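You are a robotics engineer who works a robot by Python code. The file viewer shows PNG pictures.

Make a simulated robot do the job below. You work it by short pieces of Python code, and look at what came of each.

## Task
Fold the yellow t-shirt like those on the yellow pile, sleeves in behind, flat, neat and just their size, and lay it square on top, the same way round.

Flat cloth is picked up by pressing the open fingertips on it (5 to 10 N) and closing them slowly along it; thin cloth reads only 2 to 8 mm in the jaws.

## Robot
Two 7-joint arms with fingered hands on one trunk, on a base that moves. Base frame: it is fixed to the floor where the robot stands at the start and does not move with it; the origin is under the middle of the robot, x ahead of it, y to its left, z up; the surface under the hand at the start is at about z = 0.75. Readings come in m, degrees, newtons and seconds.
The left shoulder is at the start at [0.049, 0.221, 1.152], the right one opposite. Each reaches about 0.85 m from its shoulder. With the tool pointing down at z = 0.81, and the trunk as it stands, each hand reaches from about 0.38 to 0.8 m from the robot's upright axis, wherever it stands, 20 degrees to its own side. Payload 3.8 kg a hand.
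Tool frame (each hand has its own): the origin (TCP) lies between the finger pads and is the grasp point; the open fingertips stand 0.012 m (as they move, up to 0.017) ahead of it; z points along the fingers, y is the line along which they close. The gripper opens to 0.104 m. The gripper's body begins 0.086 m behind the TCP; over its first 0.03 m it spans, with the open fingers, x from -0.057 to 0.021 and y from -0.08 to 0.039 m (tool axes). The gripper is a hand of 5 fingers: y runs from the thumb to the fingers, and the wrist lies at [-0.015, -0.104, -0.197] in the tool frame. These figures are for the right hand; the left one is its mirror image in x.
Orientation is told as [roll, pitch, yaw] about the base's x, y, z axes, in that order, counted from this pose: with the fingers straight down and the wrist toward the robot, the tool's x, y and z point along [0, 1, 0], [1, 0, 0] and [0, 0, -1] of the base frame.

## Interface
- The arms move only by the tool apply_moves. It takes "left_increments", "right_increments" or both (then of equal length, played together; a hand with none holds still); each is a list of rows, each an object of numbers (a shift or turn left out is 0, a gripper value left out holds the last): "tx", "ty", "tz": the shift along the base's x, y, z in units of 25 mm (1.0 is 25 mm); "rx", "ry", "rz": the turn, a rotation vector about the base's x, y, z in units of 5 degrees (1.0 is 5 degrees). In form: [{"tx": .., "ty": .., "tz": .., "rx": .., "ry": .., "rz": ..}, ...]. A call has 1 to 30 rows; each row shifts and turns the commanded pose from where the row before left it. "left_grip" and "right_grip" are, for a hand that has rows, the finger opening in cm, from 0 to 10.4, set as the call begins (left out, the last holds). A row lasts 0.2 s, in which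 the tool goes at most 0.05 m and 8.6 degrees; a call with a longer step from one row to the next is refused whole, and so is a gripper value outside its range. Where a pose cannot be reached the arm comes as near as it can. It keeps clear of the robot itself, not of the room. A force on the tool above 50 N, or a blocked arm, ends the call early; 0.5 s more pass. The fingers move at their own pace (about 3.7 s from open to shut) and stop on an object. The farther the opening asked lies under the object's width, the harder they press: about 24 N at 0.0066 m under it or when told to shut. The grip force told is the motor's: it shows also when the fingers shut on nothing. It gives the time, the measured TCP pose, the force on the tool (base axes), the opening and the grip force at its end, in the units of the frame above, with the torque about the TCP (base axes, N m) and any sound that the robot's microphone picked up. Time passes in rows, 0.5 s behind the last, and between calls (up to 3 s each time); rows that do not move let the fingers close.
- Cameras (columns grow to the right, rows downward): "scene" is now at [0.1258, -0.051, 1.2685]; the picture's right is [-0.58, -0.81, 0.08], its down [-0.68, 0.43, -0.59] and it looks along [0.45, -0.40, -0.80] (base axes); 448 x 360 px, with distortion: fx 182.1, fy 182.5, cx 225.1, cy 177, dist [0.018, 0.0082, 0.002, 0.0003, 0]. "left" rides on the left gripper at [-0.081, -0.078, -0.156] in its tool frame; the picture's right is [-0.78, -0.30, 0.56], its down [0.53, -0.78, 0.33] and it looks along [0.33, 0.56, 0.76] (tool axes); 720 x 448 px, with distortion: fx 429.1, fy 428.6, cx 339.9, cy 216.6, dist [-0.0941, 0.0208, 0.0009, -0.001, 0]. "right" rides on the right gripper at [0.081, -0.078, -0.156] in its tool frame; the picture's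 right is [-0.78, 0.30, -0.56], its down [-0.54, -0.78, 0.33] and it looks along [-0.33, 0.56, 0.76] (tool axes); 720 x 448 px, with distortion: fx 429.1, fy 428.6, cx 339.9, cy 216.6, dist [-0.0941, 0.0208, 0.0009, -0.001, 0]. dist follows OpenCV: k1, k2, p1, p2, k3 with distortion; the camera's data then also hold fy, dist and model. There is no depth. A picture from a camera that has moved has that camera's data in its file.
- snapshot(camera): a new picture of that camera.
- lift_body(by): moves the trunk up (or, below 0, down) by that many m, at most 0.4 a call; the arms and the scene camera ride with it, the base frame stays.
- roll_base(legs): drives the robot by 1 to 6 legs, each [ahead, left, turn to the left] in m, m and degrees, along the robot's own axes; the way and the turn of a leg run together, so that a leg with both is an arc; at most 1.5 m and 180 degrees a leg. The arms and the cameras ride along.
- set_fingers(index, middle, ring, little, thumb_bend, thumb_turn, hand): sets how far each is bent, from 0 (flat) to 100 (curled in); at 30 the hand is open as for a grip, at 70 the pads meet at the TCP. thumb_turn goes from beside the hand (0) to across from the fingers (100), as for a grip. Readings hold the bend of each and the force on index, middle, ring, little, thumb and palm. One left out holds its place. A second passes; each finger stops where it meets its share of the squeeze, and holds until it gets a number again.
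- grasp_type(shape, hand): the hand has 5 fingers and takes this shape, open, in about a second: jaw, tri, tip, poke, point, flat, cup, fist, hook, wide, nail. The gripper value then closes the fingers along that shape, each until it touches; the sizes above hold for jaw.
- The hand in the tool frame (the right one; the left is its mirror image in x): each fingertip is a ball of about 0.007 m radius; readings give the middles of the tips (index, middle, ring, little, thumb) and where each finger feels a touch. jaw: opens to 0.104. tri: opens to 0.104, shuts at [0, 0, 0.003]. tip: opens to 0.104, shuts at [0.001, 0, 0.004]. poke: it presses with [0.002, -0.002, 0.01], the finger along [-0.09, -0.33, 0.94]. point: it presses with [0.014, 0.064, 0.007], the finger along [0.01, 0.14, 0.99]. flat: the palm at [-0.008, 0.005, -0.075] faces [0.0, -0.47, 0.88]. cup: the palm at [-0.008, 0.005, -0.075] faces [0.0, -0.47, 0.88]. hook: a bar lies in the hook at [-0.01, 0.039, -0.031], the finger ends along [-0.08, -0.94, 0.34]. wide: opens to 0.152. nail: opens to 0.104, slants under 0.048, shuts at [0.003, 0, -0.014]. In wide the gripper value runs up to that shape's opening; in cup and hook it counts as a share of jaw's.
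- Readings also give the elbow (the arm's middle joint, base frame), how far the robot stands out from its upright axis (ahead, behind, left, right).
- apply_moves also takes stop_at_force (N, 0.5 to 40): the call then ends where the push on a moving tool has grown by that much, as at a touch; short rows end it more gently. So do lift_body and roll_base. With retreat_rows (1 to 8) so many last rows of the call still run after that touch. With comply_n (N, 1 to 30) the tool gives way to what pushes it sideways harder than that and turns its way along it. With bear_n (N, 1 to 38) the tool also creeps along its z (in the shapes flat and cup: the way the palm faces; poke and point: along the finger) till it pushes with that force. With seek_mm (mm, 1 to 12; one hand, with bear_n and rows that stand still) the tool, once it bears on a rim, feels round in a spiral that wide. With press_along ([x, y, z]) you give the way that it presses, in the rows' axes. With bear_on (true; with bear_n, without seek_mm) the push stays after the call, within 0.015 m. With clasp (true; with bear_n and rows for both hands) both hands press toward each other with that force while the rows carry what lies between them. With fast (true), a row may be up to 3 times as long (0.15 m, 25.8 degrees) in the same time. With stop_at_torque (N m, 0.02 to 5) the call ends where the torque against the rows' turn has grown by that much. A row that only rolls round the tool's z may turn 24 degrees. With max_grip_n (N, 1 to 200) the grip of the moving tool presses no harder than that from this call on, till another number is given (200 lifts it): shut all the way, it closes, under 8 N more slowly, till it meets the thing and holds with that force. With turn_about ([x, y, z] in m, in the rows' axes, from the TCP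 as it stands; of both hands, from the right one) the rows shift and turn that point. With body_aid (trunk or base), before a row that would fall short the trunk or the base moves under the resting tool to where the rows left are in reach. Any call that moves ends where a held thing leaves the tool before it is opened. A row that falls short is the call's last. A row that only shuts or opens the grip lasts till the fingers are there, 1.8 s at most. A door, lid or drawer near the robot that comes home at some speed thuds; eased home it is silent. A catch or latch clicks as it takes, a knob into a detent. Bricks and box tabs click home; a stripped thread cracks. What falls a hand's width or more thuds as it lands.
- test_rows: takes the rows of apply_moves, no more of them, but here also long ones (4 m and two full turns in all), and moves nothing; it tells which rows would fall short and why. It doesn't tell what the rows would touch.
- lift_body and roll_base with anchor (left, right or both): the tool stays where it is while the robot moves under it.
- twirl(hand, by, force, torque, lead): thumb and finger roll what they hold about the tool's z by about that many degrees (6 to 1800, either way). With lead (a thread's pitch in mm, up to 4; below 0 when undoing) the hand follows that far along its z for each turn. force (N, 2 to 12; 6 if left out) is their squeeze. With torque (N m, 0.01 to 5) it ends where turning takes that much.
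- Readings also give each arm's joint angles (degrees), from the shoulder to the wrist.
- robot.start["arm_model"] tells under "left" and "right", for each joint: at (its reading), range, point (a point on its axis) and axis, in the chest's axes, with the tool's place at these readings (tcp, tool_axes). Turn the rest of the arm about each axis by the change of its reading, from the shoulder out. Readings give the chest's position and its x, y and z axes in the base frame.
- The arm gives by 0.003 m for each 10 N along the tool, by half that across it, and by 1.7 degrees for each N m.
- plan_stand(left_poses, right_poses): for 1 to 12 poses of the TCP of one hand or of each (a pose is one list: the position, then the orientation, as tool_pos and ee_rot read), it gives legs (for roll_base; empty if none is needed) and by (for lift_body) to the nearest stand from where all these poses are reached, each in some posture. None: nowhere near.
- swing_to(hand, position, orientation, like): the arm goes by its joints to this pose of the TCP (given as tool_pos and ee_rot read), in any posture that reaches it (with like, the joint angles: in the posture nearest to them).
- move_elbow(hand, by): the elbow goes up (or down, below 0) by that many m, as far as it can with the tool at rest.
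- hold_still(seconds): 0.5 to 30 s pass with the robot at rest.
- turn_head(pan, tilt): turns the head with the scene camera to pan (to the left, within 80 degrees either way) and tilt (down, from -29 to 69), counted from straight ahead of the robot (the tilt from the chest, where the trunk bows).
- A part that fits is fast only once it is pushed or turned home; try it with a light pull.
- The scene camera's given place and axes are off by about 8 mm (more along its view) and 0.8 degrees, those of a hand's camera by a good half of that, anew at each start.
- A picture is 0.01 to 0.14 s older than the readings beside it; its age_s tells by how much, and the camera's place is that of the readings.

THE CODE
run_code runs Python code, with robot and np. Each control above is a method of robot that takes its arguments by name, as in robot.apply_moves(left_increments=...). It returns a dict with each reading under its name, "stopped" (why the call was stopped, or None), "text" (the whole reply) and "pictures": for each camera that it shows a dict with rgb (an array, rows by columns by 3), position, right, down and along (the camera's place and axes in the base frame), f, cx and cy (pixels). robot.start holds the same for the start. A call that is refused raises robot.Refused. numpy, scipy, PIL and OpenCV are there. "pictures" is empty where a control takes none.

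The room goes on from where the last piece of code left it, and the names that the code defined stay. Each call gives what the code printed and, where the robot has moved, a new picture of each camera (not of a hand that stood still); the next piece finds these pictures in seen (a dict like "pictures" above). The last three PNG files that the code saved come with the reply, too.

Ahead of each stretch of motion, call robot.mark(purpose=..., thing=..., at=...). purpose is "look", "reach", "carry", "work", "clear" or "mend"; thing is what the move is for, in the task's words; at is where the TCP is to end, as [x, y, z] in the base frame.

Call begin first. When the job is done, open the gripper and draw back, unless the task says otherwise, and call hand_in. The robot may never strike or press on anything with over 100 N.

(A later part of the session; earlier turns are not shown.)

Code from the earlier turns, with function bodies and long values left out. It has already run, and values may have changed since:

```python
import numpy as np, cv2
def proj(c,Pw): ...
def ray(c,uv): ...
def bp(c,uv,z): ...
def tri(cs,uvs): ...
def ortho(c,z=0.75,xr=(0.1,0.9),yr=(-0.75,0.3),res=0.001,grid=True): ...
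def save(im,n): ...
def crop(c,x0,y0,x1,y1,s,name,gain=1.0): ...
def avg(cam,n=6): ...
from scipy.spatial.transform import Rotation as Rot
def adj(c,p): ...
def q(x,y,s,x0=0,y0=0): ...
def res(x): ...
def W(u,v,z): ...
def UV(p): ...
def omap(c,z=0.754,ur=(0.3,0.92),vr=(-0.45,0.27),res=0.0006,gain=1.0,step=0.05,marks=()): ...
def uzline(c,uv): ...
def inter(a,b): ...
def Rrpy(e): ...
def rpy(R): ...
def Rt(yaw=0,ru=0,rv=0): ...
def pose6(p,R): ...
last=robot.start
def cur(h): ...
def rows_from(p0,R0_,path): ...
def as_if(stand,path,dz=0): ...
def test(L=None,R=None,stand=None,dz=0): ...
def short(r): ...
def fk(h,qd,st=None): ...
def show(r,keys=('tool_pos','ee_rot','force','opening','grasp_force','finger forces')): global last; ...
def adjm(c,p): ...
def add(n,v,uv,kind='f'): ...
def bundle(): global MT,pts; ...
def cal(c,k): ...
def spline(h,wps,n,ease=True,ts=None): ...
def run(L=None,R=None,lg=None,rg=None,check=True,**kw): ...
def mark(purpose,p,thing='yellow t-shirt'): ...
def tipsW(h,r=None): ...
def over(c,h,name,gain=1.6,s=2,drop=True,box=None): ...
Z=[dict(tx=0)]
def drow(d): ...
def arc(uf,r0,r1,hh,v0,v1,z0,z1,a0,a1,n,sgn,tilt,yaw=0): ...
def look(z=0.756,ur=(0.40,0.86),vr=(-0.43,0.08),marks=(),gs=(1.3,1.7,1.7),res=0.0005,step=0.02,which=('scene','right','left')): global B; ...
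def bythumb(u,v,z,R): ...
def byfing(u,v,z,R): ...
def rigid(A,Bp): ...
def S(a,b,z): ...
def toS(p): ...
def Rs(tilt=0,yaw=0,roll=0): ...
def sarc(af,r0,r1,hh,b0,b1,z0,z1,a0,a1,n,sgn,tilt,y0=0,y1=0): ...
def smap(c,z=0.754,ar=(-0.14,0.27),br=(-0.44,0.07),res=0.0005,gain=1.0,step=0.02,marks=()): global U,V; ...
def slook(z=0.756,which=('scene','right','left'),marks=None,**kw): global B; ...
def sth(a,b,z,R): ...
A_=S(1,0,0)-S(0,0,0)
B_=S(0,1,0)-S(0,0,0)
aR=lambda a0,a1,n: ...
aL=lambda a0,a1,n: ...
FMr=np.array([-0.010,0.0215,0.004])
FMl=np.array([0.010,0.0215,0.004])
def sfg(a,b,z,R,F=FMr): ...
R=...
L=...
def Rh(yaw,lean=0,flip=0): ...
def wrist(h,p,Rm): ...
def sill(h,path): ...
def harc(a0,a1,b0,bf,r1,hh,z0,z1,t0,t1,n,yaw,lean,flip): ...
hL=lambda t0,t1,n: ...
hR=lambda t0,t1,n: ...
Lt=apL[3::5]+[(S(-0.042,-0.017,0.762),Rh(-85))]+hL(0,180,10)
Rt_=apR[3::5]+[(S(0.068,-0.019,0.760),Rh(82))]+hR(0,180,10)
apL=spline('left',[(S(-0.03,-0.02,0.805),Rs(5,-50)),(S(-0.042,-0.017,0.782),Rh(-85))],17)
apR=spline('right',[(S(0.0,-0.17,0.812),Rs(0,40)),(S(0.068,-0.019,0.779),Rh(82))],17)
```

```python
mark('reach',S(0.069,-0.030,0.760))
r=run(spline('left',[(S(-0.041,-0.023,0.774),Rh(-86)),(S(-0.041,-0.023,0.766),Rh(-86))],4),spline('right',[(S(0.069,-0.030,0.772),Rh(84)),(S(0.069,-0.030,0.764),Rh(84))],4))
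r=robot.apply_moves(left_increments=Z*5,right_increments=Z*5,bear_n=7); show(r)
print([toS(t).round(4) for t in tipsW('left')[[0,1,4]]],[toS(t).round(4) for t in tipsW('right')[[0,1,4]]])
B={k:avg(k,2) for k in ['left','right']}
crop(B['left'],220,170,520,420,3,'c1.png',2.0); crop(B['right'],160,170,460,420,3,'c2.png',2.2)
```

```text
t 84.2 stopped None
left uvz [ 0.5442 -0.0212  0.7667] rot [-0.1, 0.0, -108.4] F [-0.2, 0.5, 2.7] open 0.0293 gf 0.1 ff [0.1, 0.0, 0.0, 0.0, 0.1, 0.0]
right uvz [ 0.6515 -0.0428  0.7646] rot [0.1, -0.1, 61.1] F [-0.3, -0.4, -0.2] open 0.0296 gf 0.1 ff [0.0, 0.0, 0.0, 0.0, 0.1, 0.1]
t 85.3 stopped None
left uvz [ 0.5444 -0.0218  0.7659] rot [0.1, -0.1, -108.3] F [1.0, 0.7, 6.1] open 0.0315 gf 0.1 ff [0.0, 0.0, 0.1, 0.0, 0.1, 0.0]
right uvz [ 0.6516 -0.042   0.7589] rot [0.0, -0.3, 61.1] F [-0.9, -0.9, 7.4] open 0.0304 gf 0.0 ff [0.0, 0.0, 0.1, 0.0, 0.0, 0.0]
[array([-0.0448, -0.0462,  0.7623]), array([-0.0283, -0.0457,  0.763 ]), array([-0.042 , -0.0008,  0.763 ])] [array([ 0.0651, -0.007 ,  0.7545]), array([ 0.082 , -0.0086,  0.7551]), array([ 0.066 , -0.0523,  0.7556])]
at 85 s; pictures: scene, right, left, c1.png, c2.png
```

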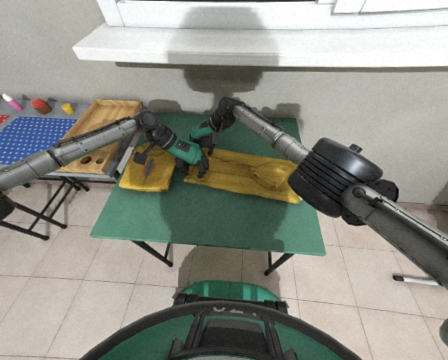

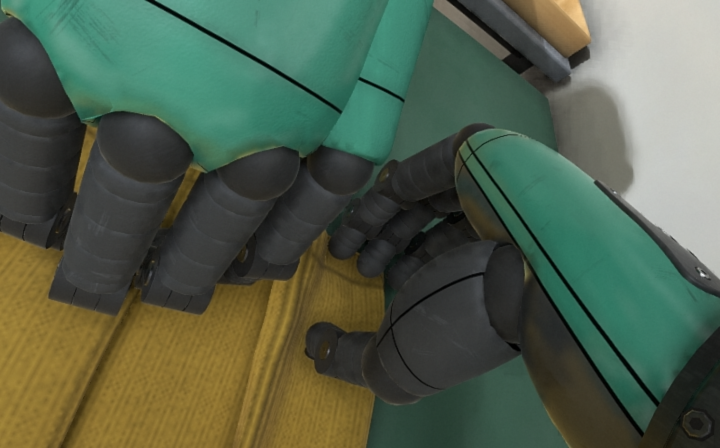

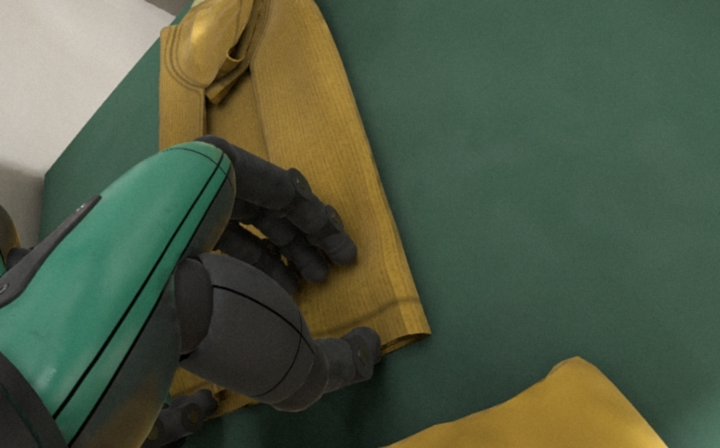

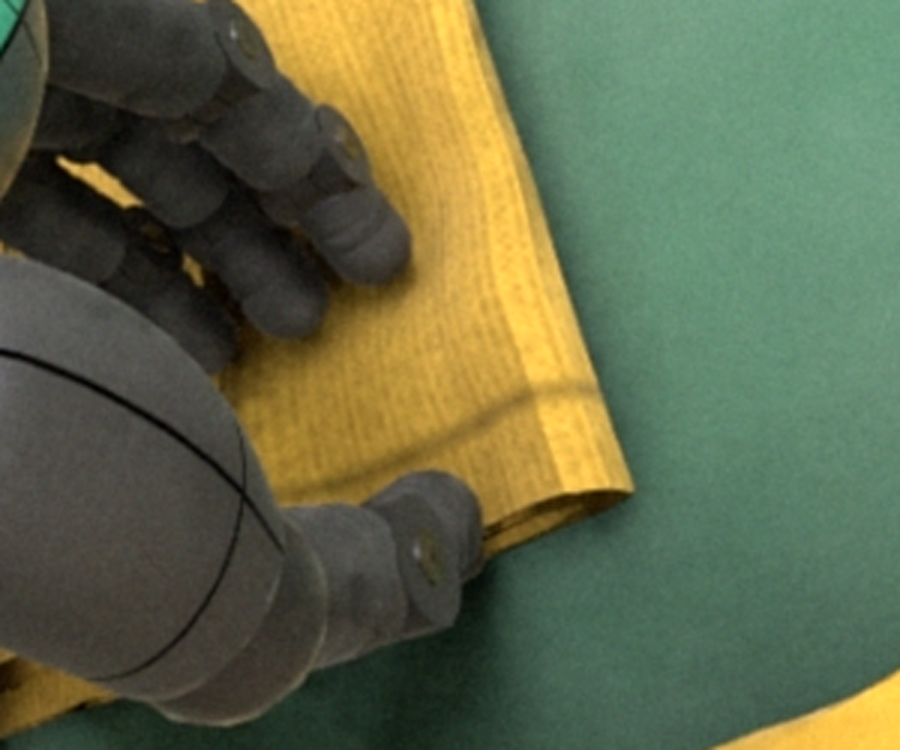

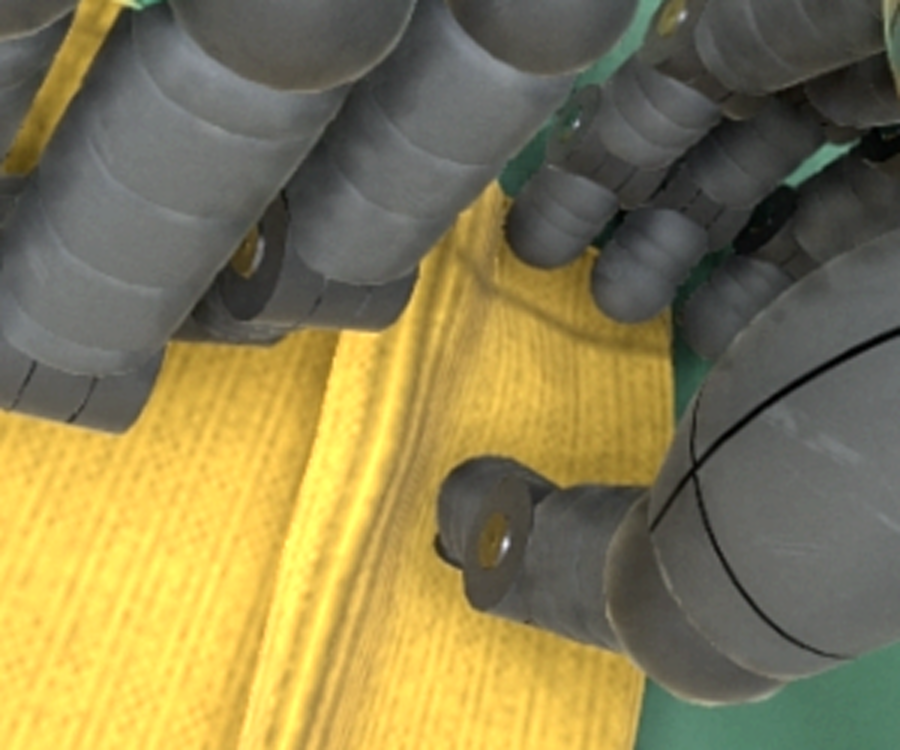

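```python
mark('work',S(0.069,-0.045,0.760))
r=robot.apply_moves(left_increments=[drow(-B_*0.0026)]*5+[drow(-B_*0.0003)]*4,right_increments=[drow(-B_*0.0028)]*5+[drow(-B_*0.0003)]*4,left_grip=0,right_grip=0,bear_n=7,max_grip_n=12); show(r)
print(r['left_fingertips'],r['right_fingertips'])
print([toS(t).round(4) for t in tipsW('left')[[0,1,4]]],[toS(t).round(4) for t in tipsW('right')[[0,1,4]]])
slook(which=('scene',),ar=(-0.12,0.16))
B={k:avg(k,2) for k in ['left','right']}
crop(B['left'],220,170,520,420,3,'c1.png',2.0); crop(B['right'],160,170,460,420,3,'c2.png',2.2)
```

```text
t 87.5 stopped None
left uvz [ 0.542  -0.0352  0.7663] rot [0.1, 0.1, -108.3] F [0.4, 0.5, 7.0] open 0.0 gf 11.8 ff [0.0, 0.0, 0.1, 0.1, 0.0, 0.0]
right uvz [ 0.6494 -0.0556  0.7608] rot [-0.1, -0.5, 61.2] F [-1.4, 1.0, 8.0] open 0.0 gf 12.3 ff [0.1, 0.1, 0.0, 0.0, 0.1, 0.0]
[[-0.0067, 0.0028, 0.0035], [0.0118, 0.0034, 0.0046], [0.0282, 0.0001, 0.0011], [0.0436, 0.0022, -0.0125], [0.0006, -0.0131, 0.0028]] [[0.0063, 0.0079, 0.0052], [-0.0107, 0.0059, 0.0064], [-0.0283, -0.0002, 0.0002], [-0.0424, 0.0015, -0.0124], [0.0006, -0.0091, 0.0042]]
[array([-0.0475, -0.0409,  0.7628]), array([-0.029 , -0.0401,  0.7617]), array([-0.0415, -0.0245,  0.7635])] [array([ 0.0627, -0.0345,  0.7557]), array([ 0.0794, -0.0382,  0.7545]), array([ 0.0666, -0.052 ,  0.7565])]
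at 88 s; pictures: scene, right, left, m_scene.png, c1.png, c2.png
```

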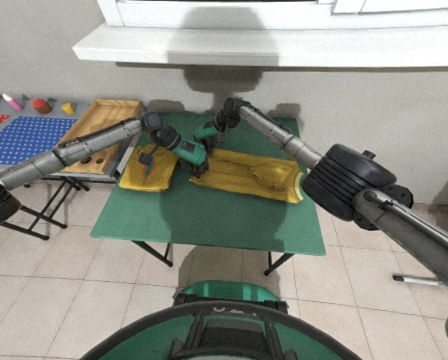

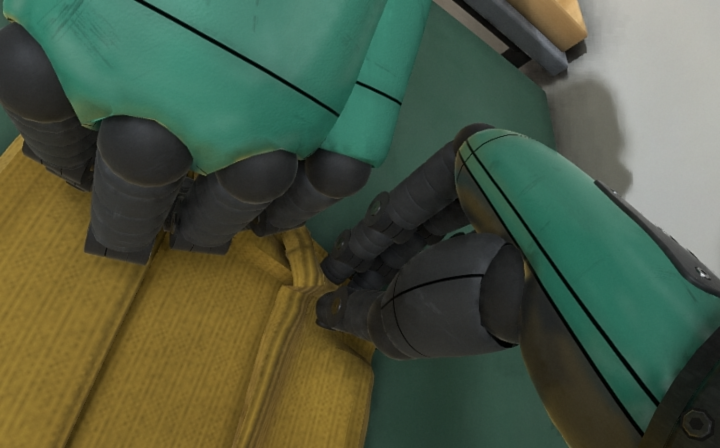

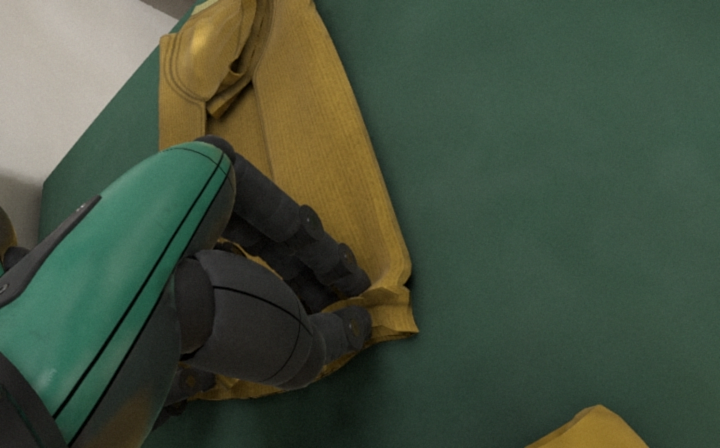

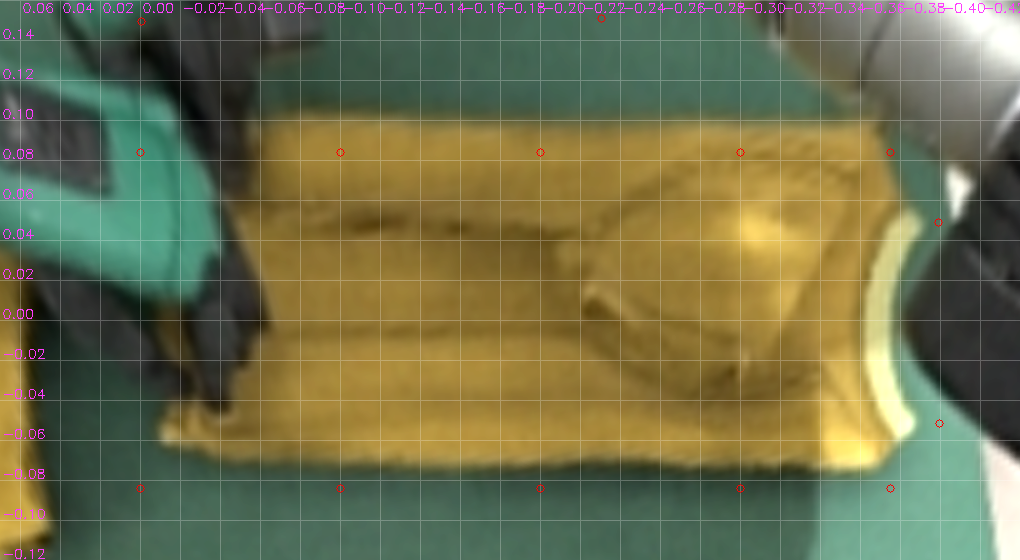

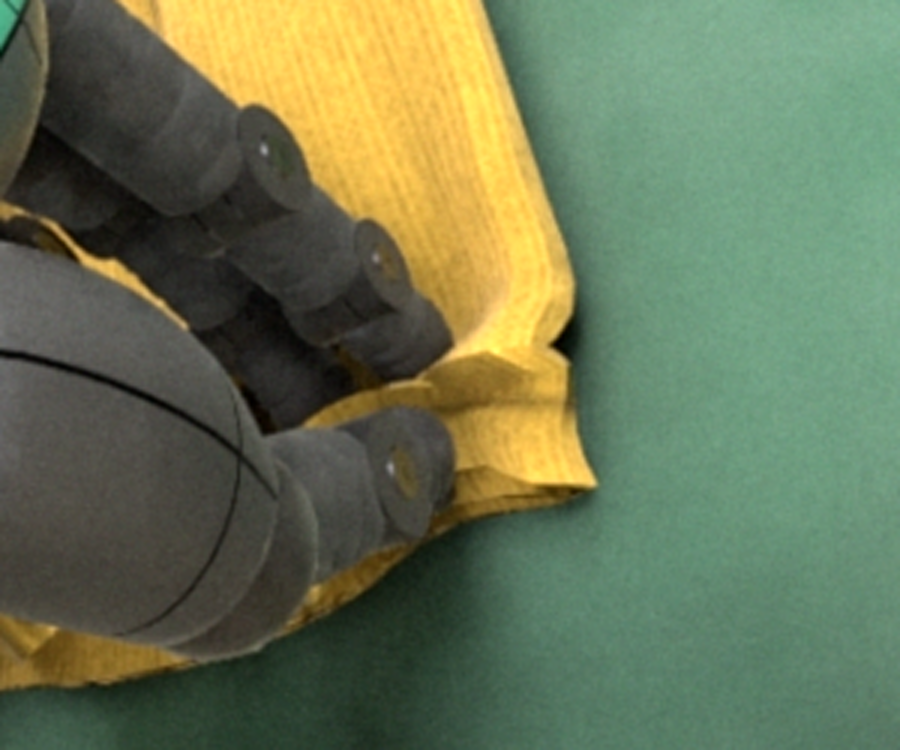

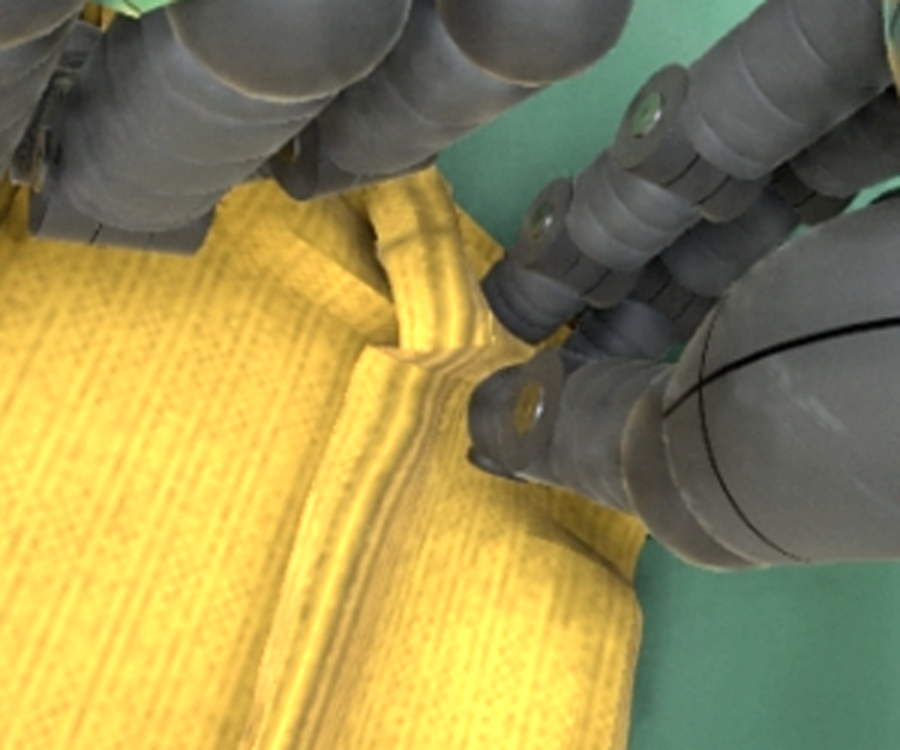

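```python
print(toS(cur('left')[0]),toS(cur('right')[0]))
hL=lambda t0,t1,n: harc(-0.0405,-0.046,-0.038,-0.194,0.127,0.092,0.767,0.796,t0,t1,n,-86,15,15)
hR=lambda t0,t1,n: harc(0.068,0.0635,-0.043,-0.194,0.123,0.092,0.762,0.790,t0,t1,n,84,15,15)
mark('work',hR(0,180,1)[-1][0])
r=run(hL(0,96,16),hR(0,96,16))
Sc=cal(avg('scene',3),'scene'); crop(Sc,130,80,340,240,5,'c1.png',1.3)
```

```text
[-0.04105052 -0.03763044  0.7663    ] [ 0.06817401 -0.04303901  0.7608    ]
t 91.3 stopped None
left uvz [ 0.5167 -0.2045  0.8712] rot [15.3, 6.6, -109.0] F [0.6, -0.2, -0.4] open 0.0 gf 12.4 ff [0.0, 0.0, 0.0, 0.0, 0.1, 0.1]
right uvz [ 0.6246 -0.222   0.8635] rot [-14.0, -9.2, 61.1] F [-0.8, -0.3, 0.0] open 0.0 gf 12.0 ff [0.1, 0.0, 0.0, 0.0, 0.0, 0.0]
at 91 s; pictures: scene, right, left, c1.png
```

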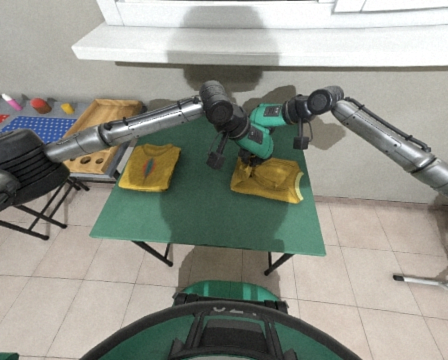

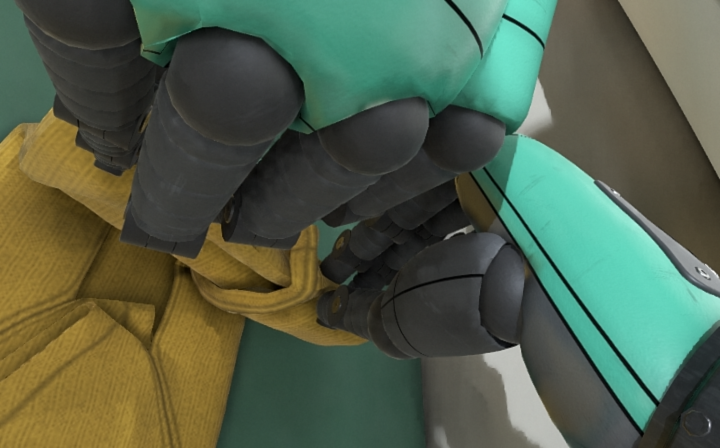

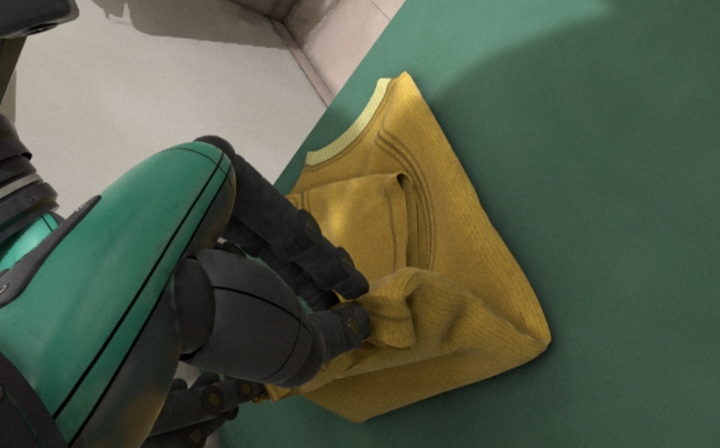

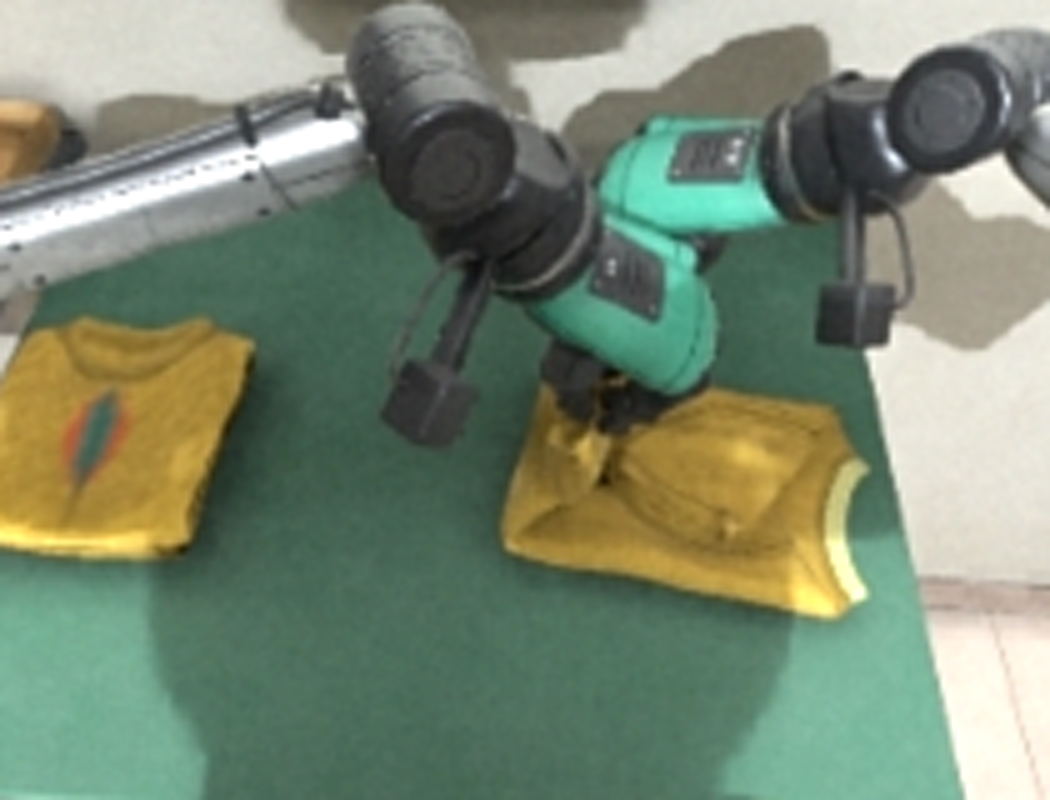

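```python
r=run(hL(96,166,12),hR(96,166,12))
slook(z=0.762,ar=(-0.13,0.16),br=(-0.44,-0.12),res=0.0004,which=('scene','left'),marks=[])
Sc=B['scene']; crop(Sc,200,100,340,220,7,'c1.png',1.3)
```

```text
t 94.2 stopped None
left uvz [ 0.4988 -0.3139  0.8155] rot [6.4, 13.8, -108.8] F [0.2, -0.1, -0.4] open 0.0 gf 11.5 ff [0.0, 0.0, 0.1, 0.0, 0.0, 0.1]
right uvz [ 0.6081 -0.3236  0.8098] rot [-3.9, -14.6, 61.0] F [-0.5, 0.1, 0.4] open 0.0 gf 11.8 ff [0.1, 0.0, 0.0, 0.1, 0.0, 0.1]
at 94 s; pictures: scene, right, left, m_scene.png, m_left.png, c1.png
```

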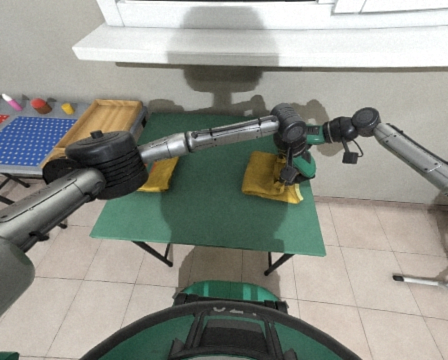

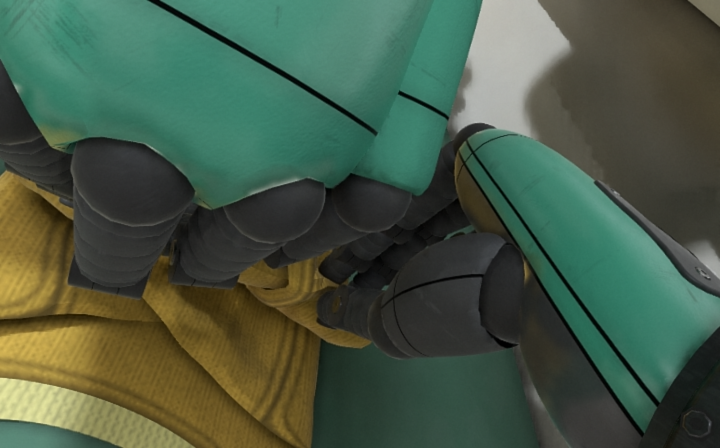

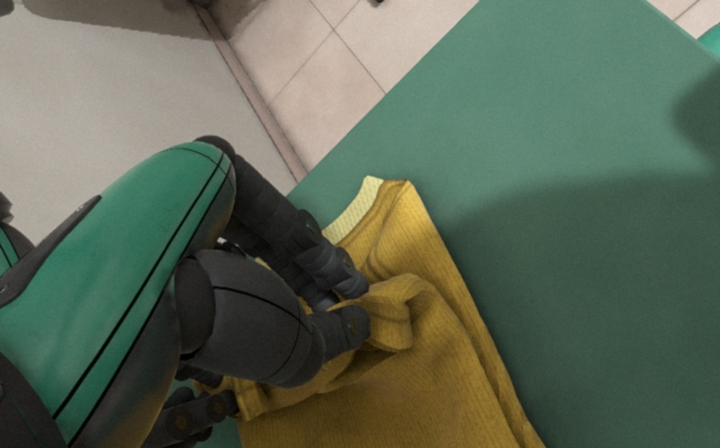

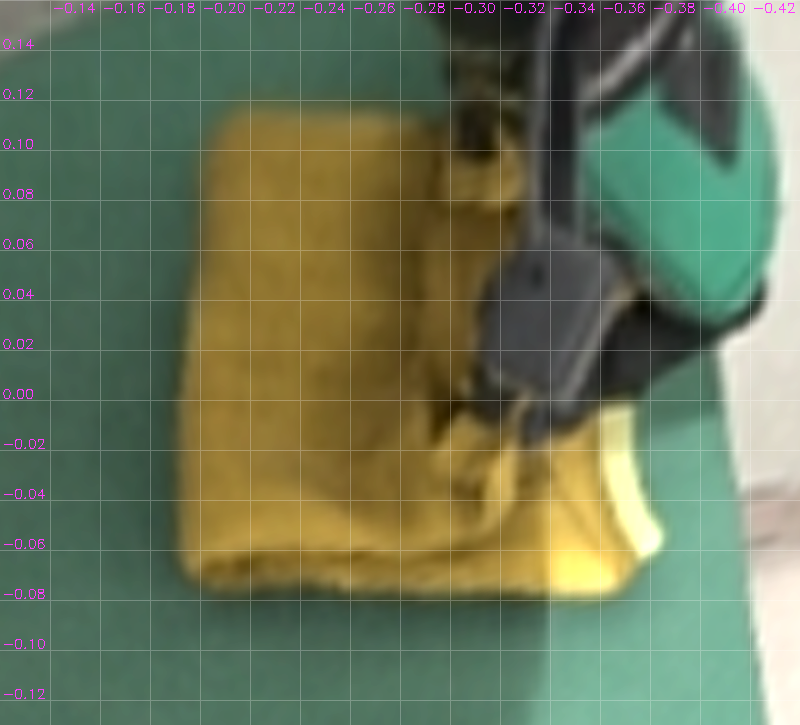

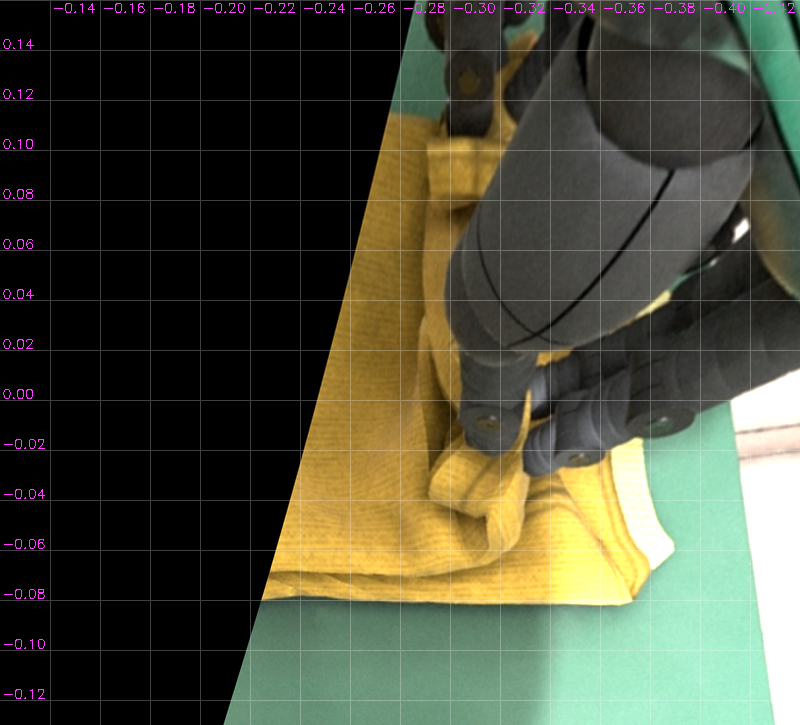

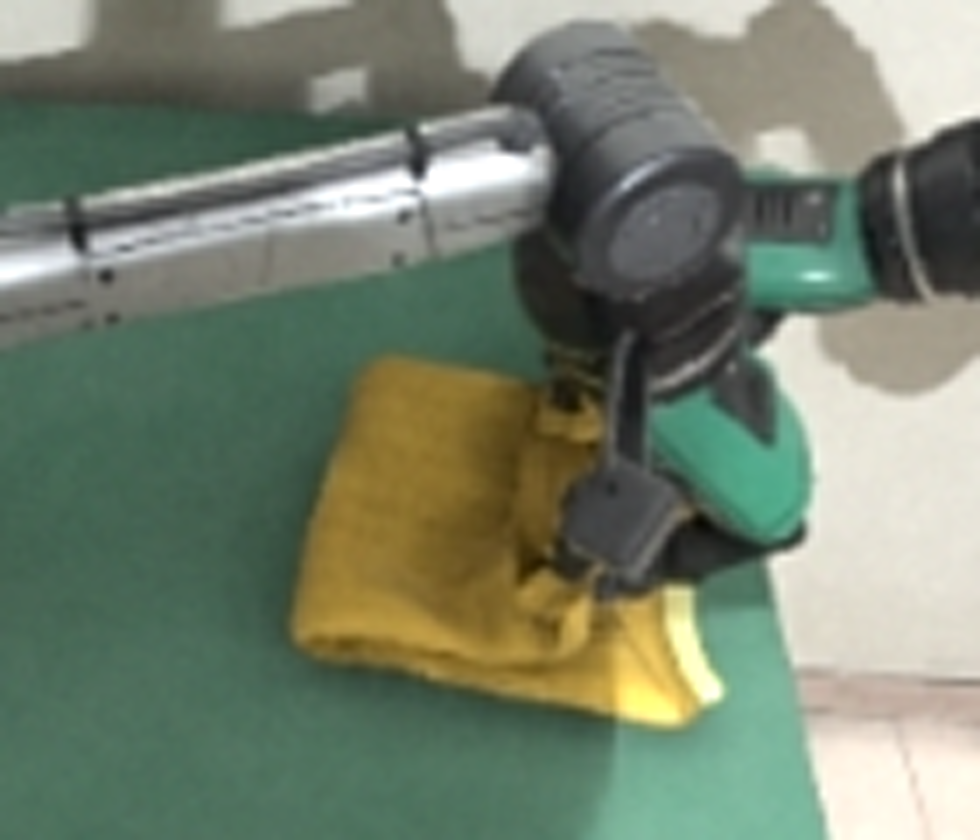

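```python
L=spline('left',[(S(-0.048,-0.322,0.793),Rh(-86,0,15))],4); R=spline('right',[(S(0.0615,-0.314,0.787),Rh(84,0,15))],4)
mark('work',R[-1][0])
r=run(L,R)
mark('clear',S(0.0615,-0.324,0.788))
r=run(spline('left',[(S(-0.048,-0.332,0.793),Rh(-86,0,0))],6,ease=False),spline('right',[(S(0.0615,-0.324,0.787),Rh(84,0,0))],6,ease=False),3.2,3.2)
slook(z=0.772,ar=(-0.13,0.16),br=(-0.44,-0.12),res=0.0004,which=('scene','left'),marks=[toS(t) for h in('left','right') for t in tipsW(h)])
Sc=B['scene']; crop(Sc,200,100,340,220,7,'c1.png',1.3)
```

```text
t 95.5 stopped None
left uvz [ 0.4957 -0.3157  0.7932] rot [1.0, 14.7, -108.6] F [0.0, -0.5, -0.1] open 0.0 gf 12.0 ff [0.0, 0.0, 0.0, 0.0, 0.1, 0.0]
right uvz [ 0.6047 -0.3234  0.7871] rot [1.4, -14.9, 61.3] F [-0.6, 0.3, 0.4] open 0.0 gf 12.4 ff [0.0, 0.0, 0.0, 0.0, 0.0, 0.0]
t 97.2 stopped None
left uvz [ 0.4958 -0.3257  0.7929] rot [0.2, 0.2, -108.8] F [0.1, 0.3, 0.0] open 0.0308 gf 0.1 ff [0.0, 0.0, 0.1, 0.0, 0.0, 0.0]
right uvz [ 0.6051 -0.3333  0.7863] rot [0.0, 0.2, 61.2] F [-0.4, -0.1, -0.3] open 0.0315 gf 0.0 ff [0.0, 0.0, 0.0, 0.0, 0.0, 0.0]
at 97 s; pictures: scene, right, left, m_scene.png, m_left.png, c1.png
```

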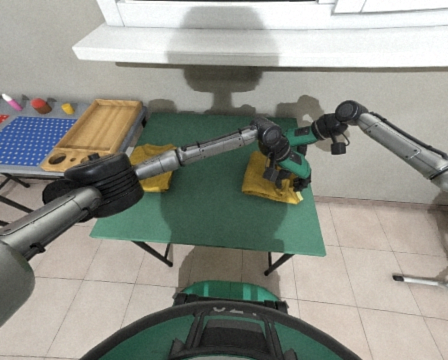

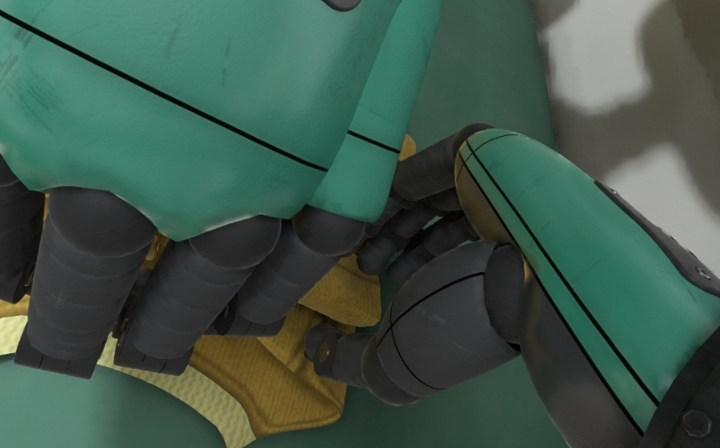

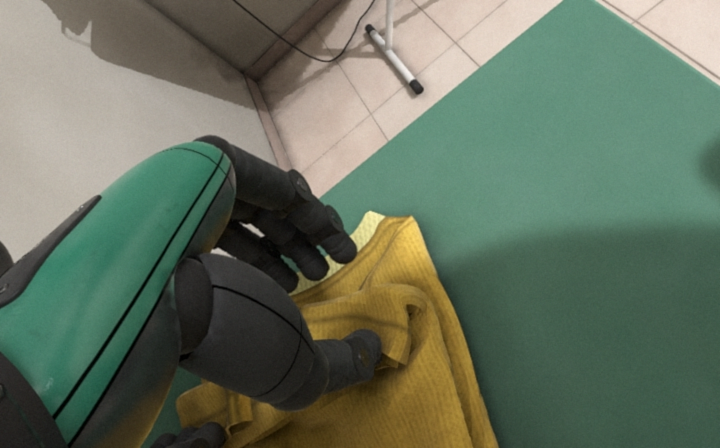

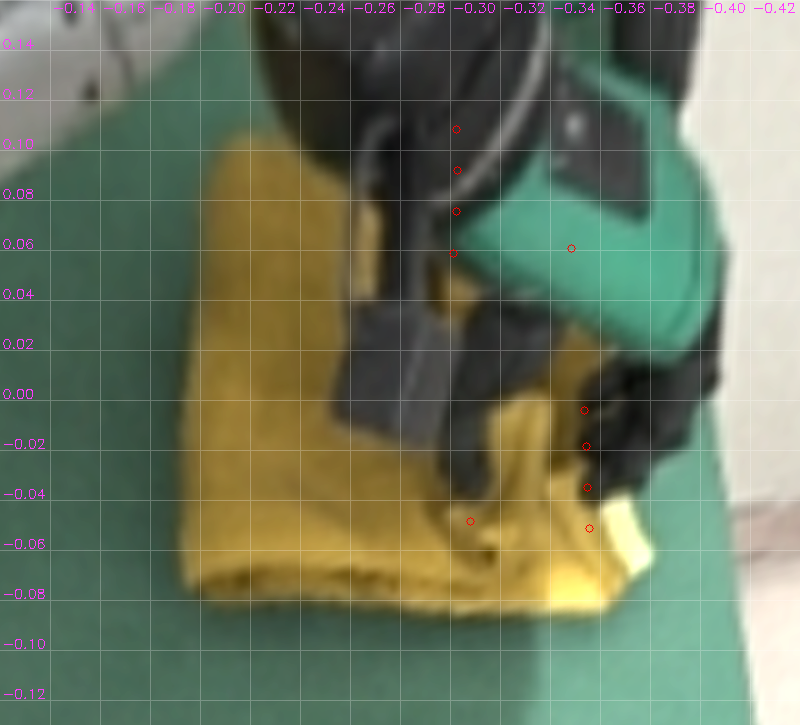

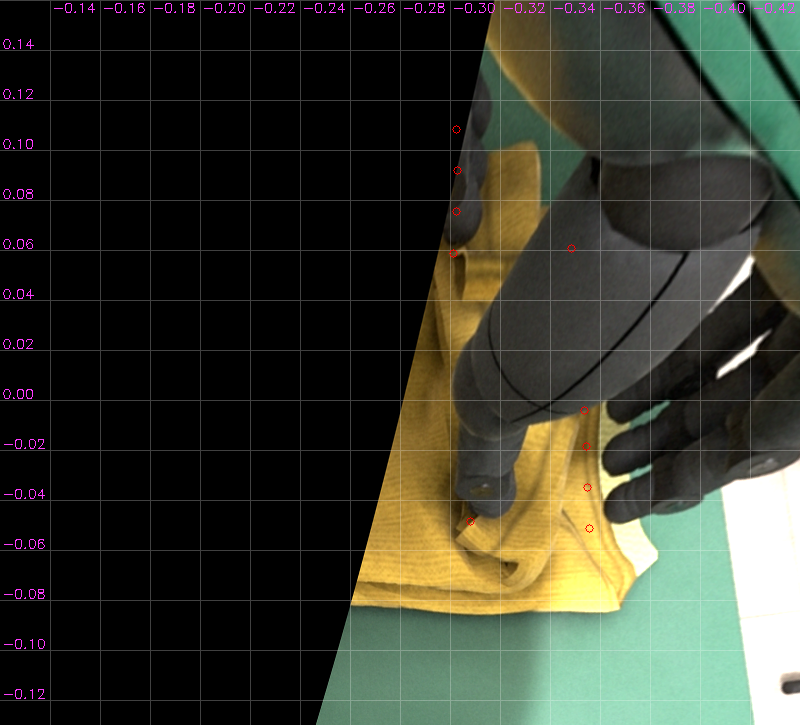

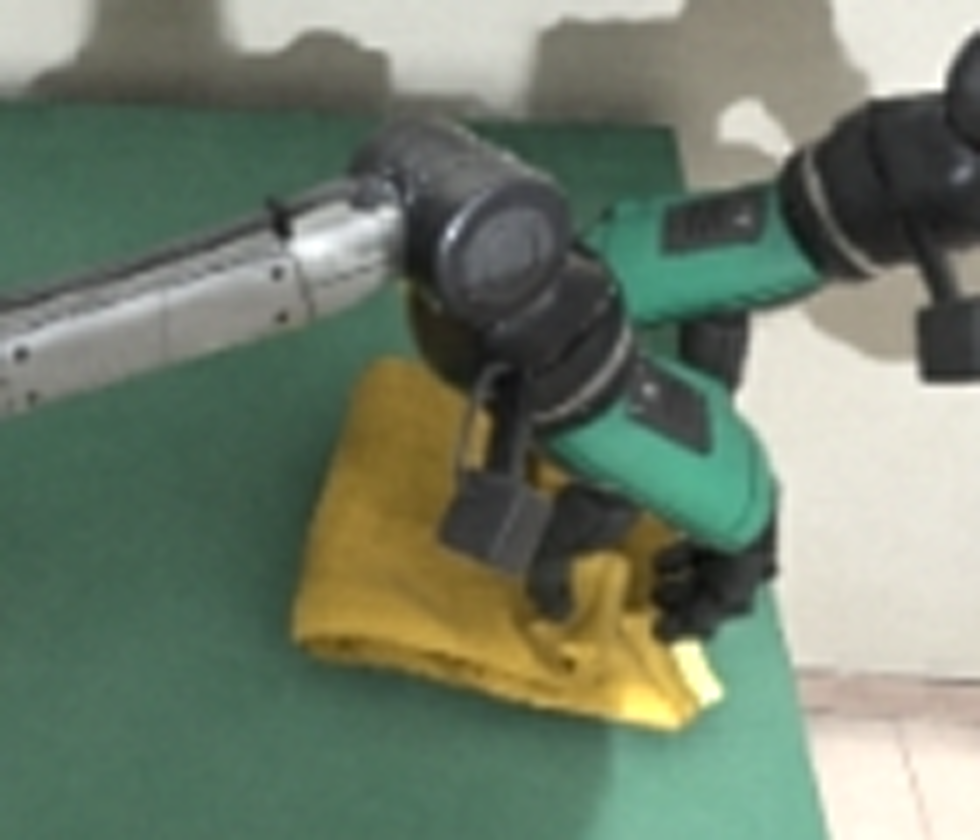

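```python
TB=np.array([0,-0.0235,0.003]); FMr=np.array([-0.003,0.023,0.004])
ts=[0,0.17,0.3,0.42,0.7,0.9,1]
L=spline('left',[sth(-0.046,-0.296,0.794,Rh(-86,0,-7)),sth(-0.045,-0.284,0.785,Rh(-86,0,-14)),sth(-0.045,-0.292,0.777,Rh(-86,0,-16)),sth(-0.045,-0.345,0.775,Rh(-86,0,-18)),sth(-0.045,-0.382,0.773,Rh(-86,0,-18)),sth(-0.045,-0.392,0.786,Rh(-86,0,-18))],20,ease=False,ts=ts)
R=spline('right',[sfg(0.063,-0.290,0.789,Rh(84,0,-7),FMr),sfg(0.062,-0.279,0.781,Rh(84,0,-14),FMr),sfg(0.062,-0.287,0.774,Rh(84,0,-16),FMr),sfg(0.062,-0.340,0.772,Rh(84,0,-18),FMr),sfg(0.062,-0.377,0.769,Rh(84,0,-18),FMr),sfg(0.062,-0.387,0.782,Rh(84,0,-18),FMr)],20,ease=False,ts=ts)
print(sill('right',R))
mark('work',R[-1][0])
r=run(L,R)
slook(z=0.765,ar=(-0.13,0.16),br=(-0.46,-0.14),res=0.0004,which=('scene','left'),marks=[])
Sc=B['scene']; crop(Sc,200,100,340,220,7,'c1.png',1.3)
```

```text
[0.105 0.102 0.099 0.098 0.096 0.094 0.095 0.096 0.096 0.097 0.098 0.099
 0.1   0.101 0.103 0.105 0.106 0.107 0.106 0.104]
t 101.5 stopped None
left uvz [ 0.4866 -0.4076  0.7956] rot [-1.1, -17.8, -108.6] F [0.1, 0.7, 0.3] open 0.0308 gf 0.0 ff [0.0, 0.0, 0.0, 0.0, 0.0, 0.1]
right uvz [ 0.587  -0.4147  0.7932] rot [-1.8, 17.9, 61.0] F [0.0, -1.0, -0.7] open 0.0315 gf 0.0 ff [0.0, 0.0, 0.1, 0.1, 0.0, 0.0]
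at 102 s; pictures: scene, right, left, m_scene.png, m_left.png, c1.png
```

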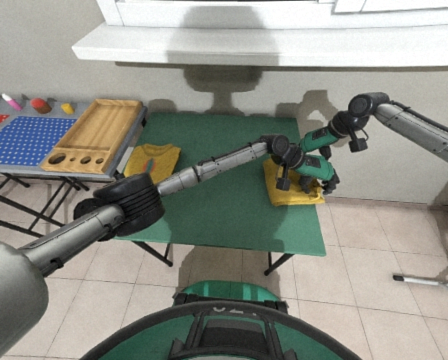

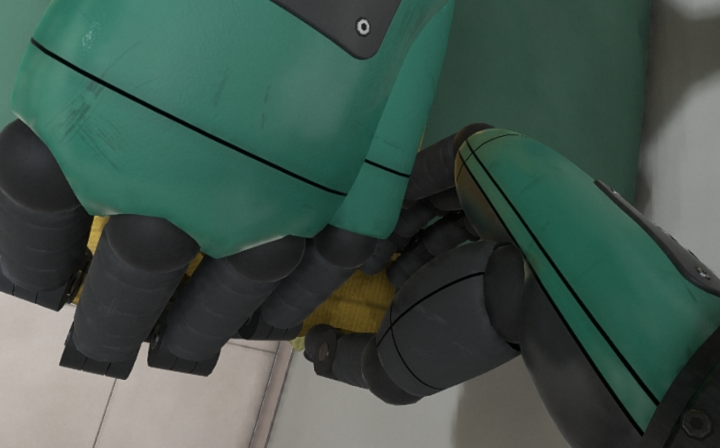

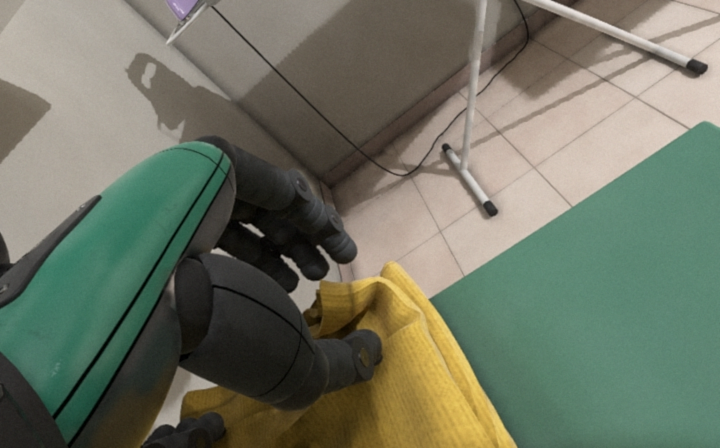

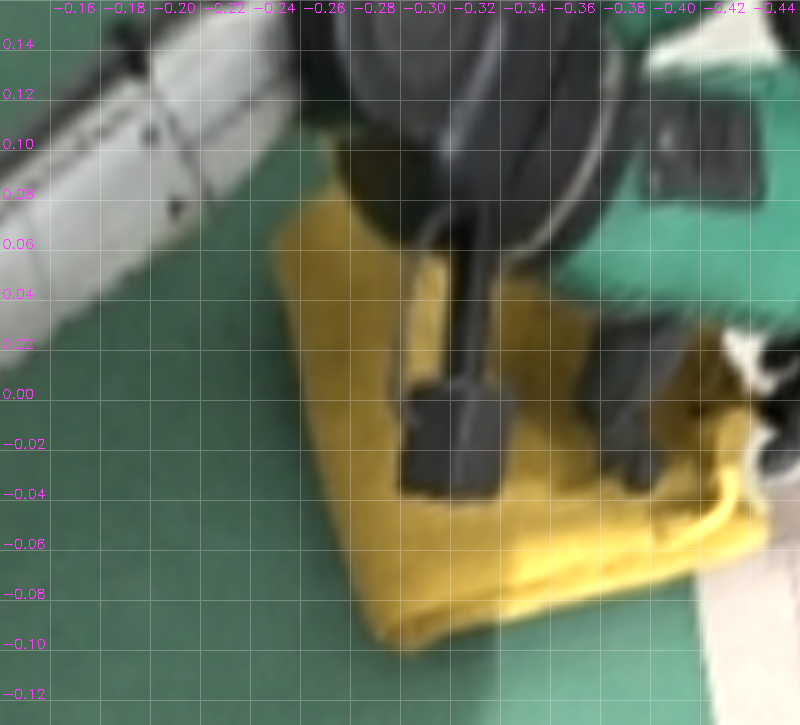

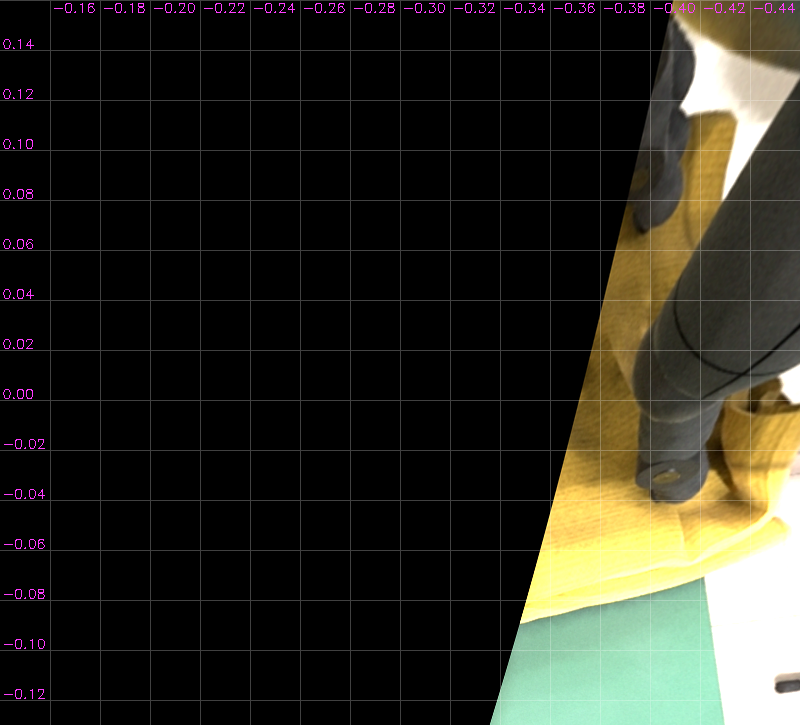

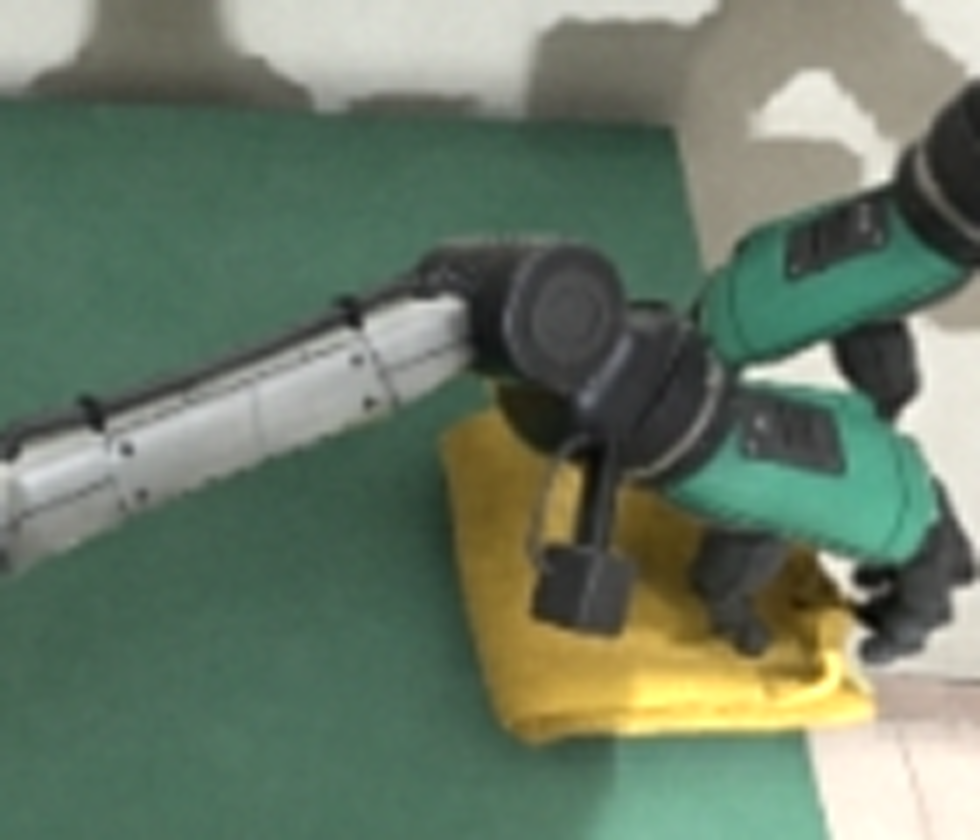

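```python
crop(B['left'],150,200,550,448,3,'c1.png',1.2)
c=cal(avg('right',2),'right'); crop(c,200,180,480,400,4,'c2.png',2.0)
save(omap(cal(avg('scene',8),'scene'),z=0.762,ur=(0.30,0.70),vr=(-0.52,-0.12),res=0.0005,gain=1.3,step=0.02,marks=[UV(t) for h in('left','right') for t in tipsW(h)]),'m1.png')
```

```text
at 102 s; pictures: c1.png, c2.png, m1.png
```

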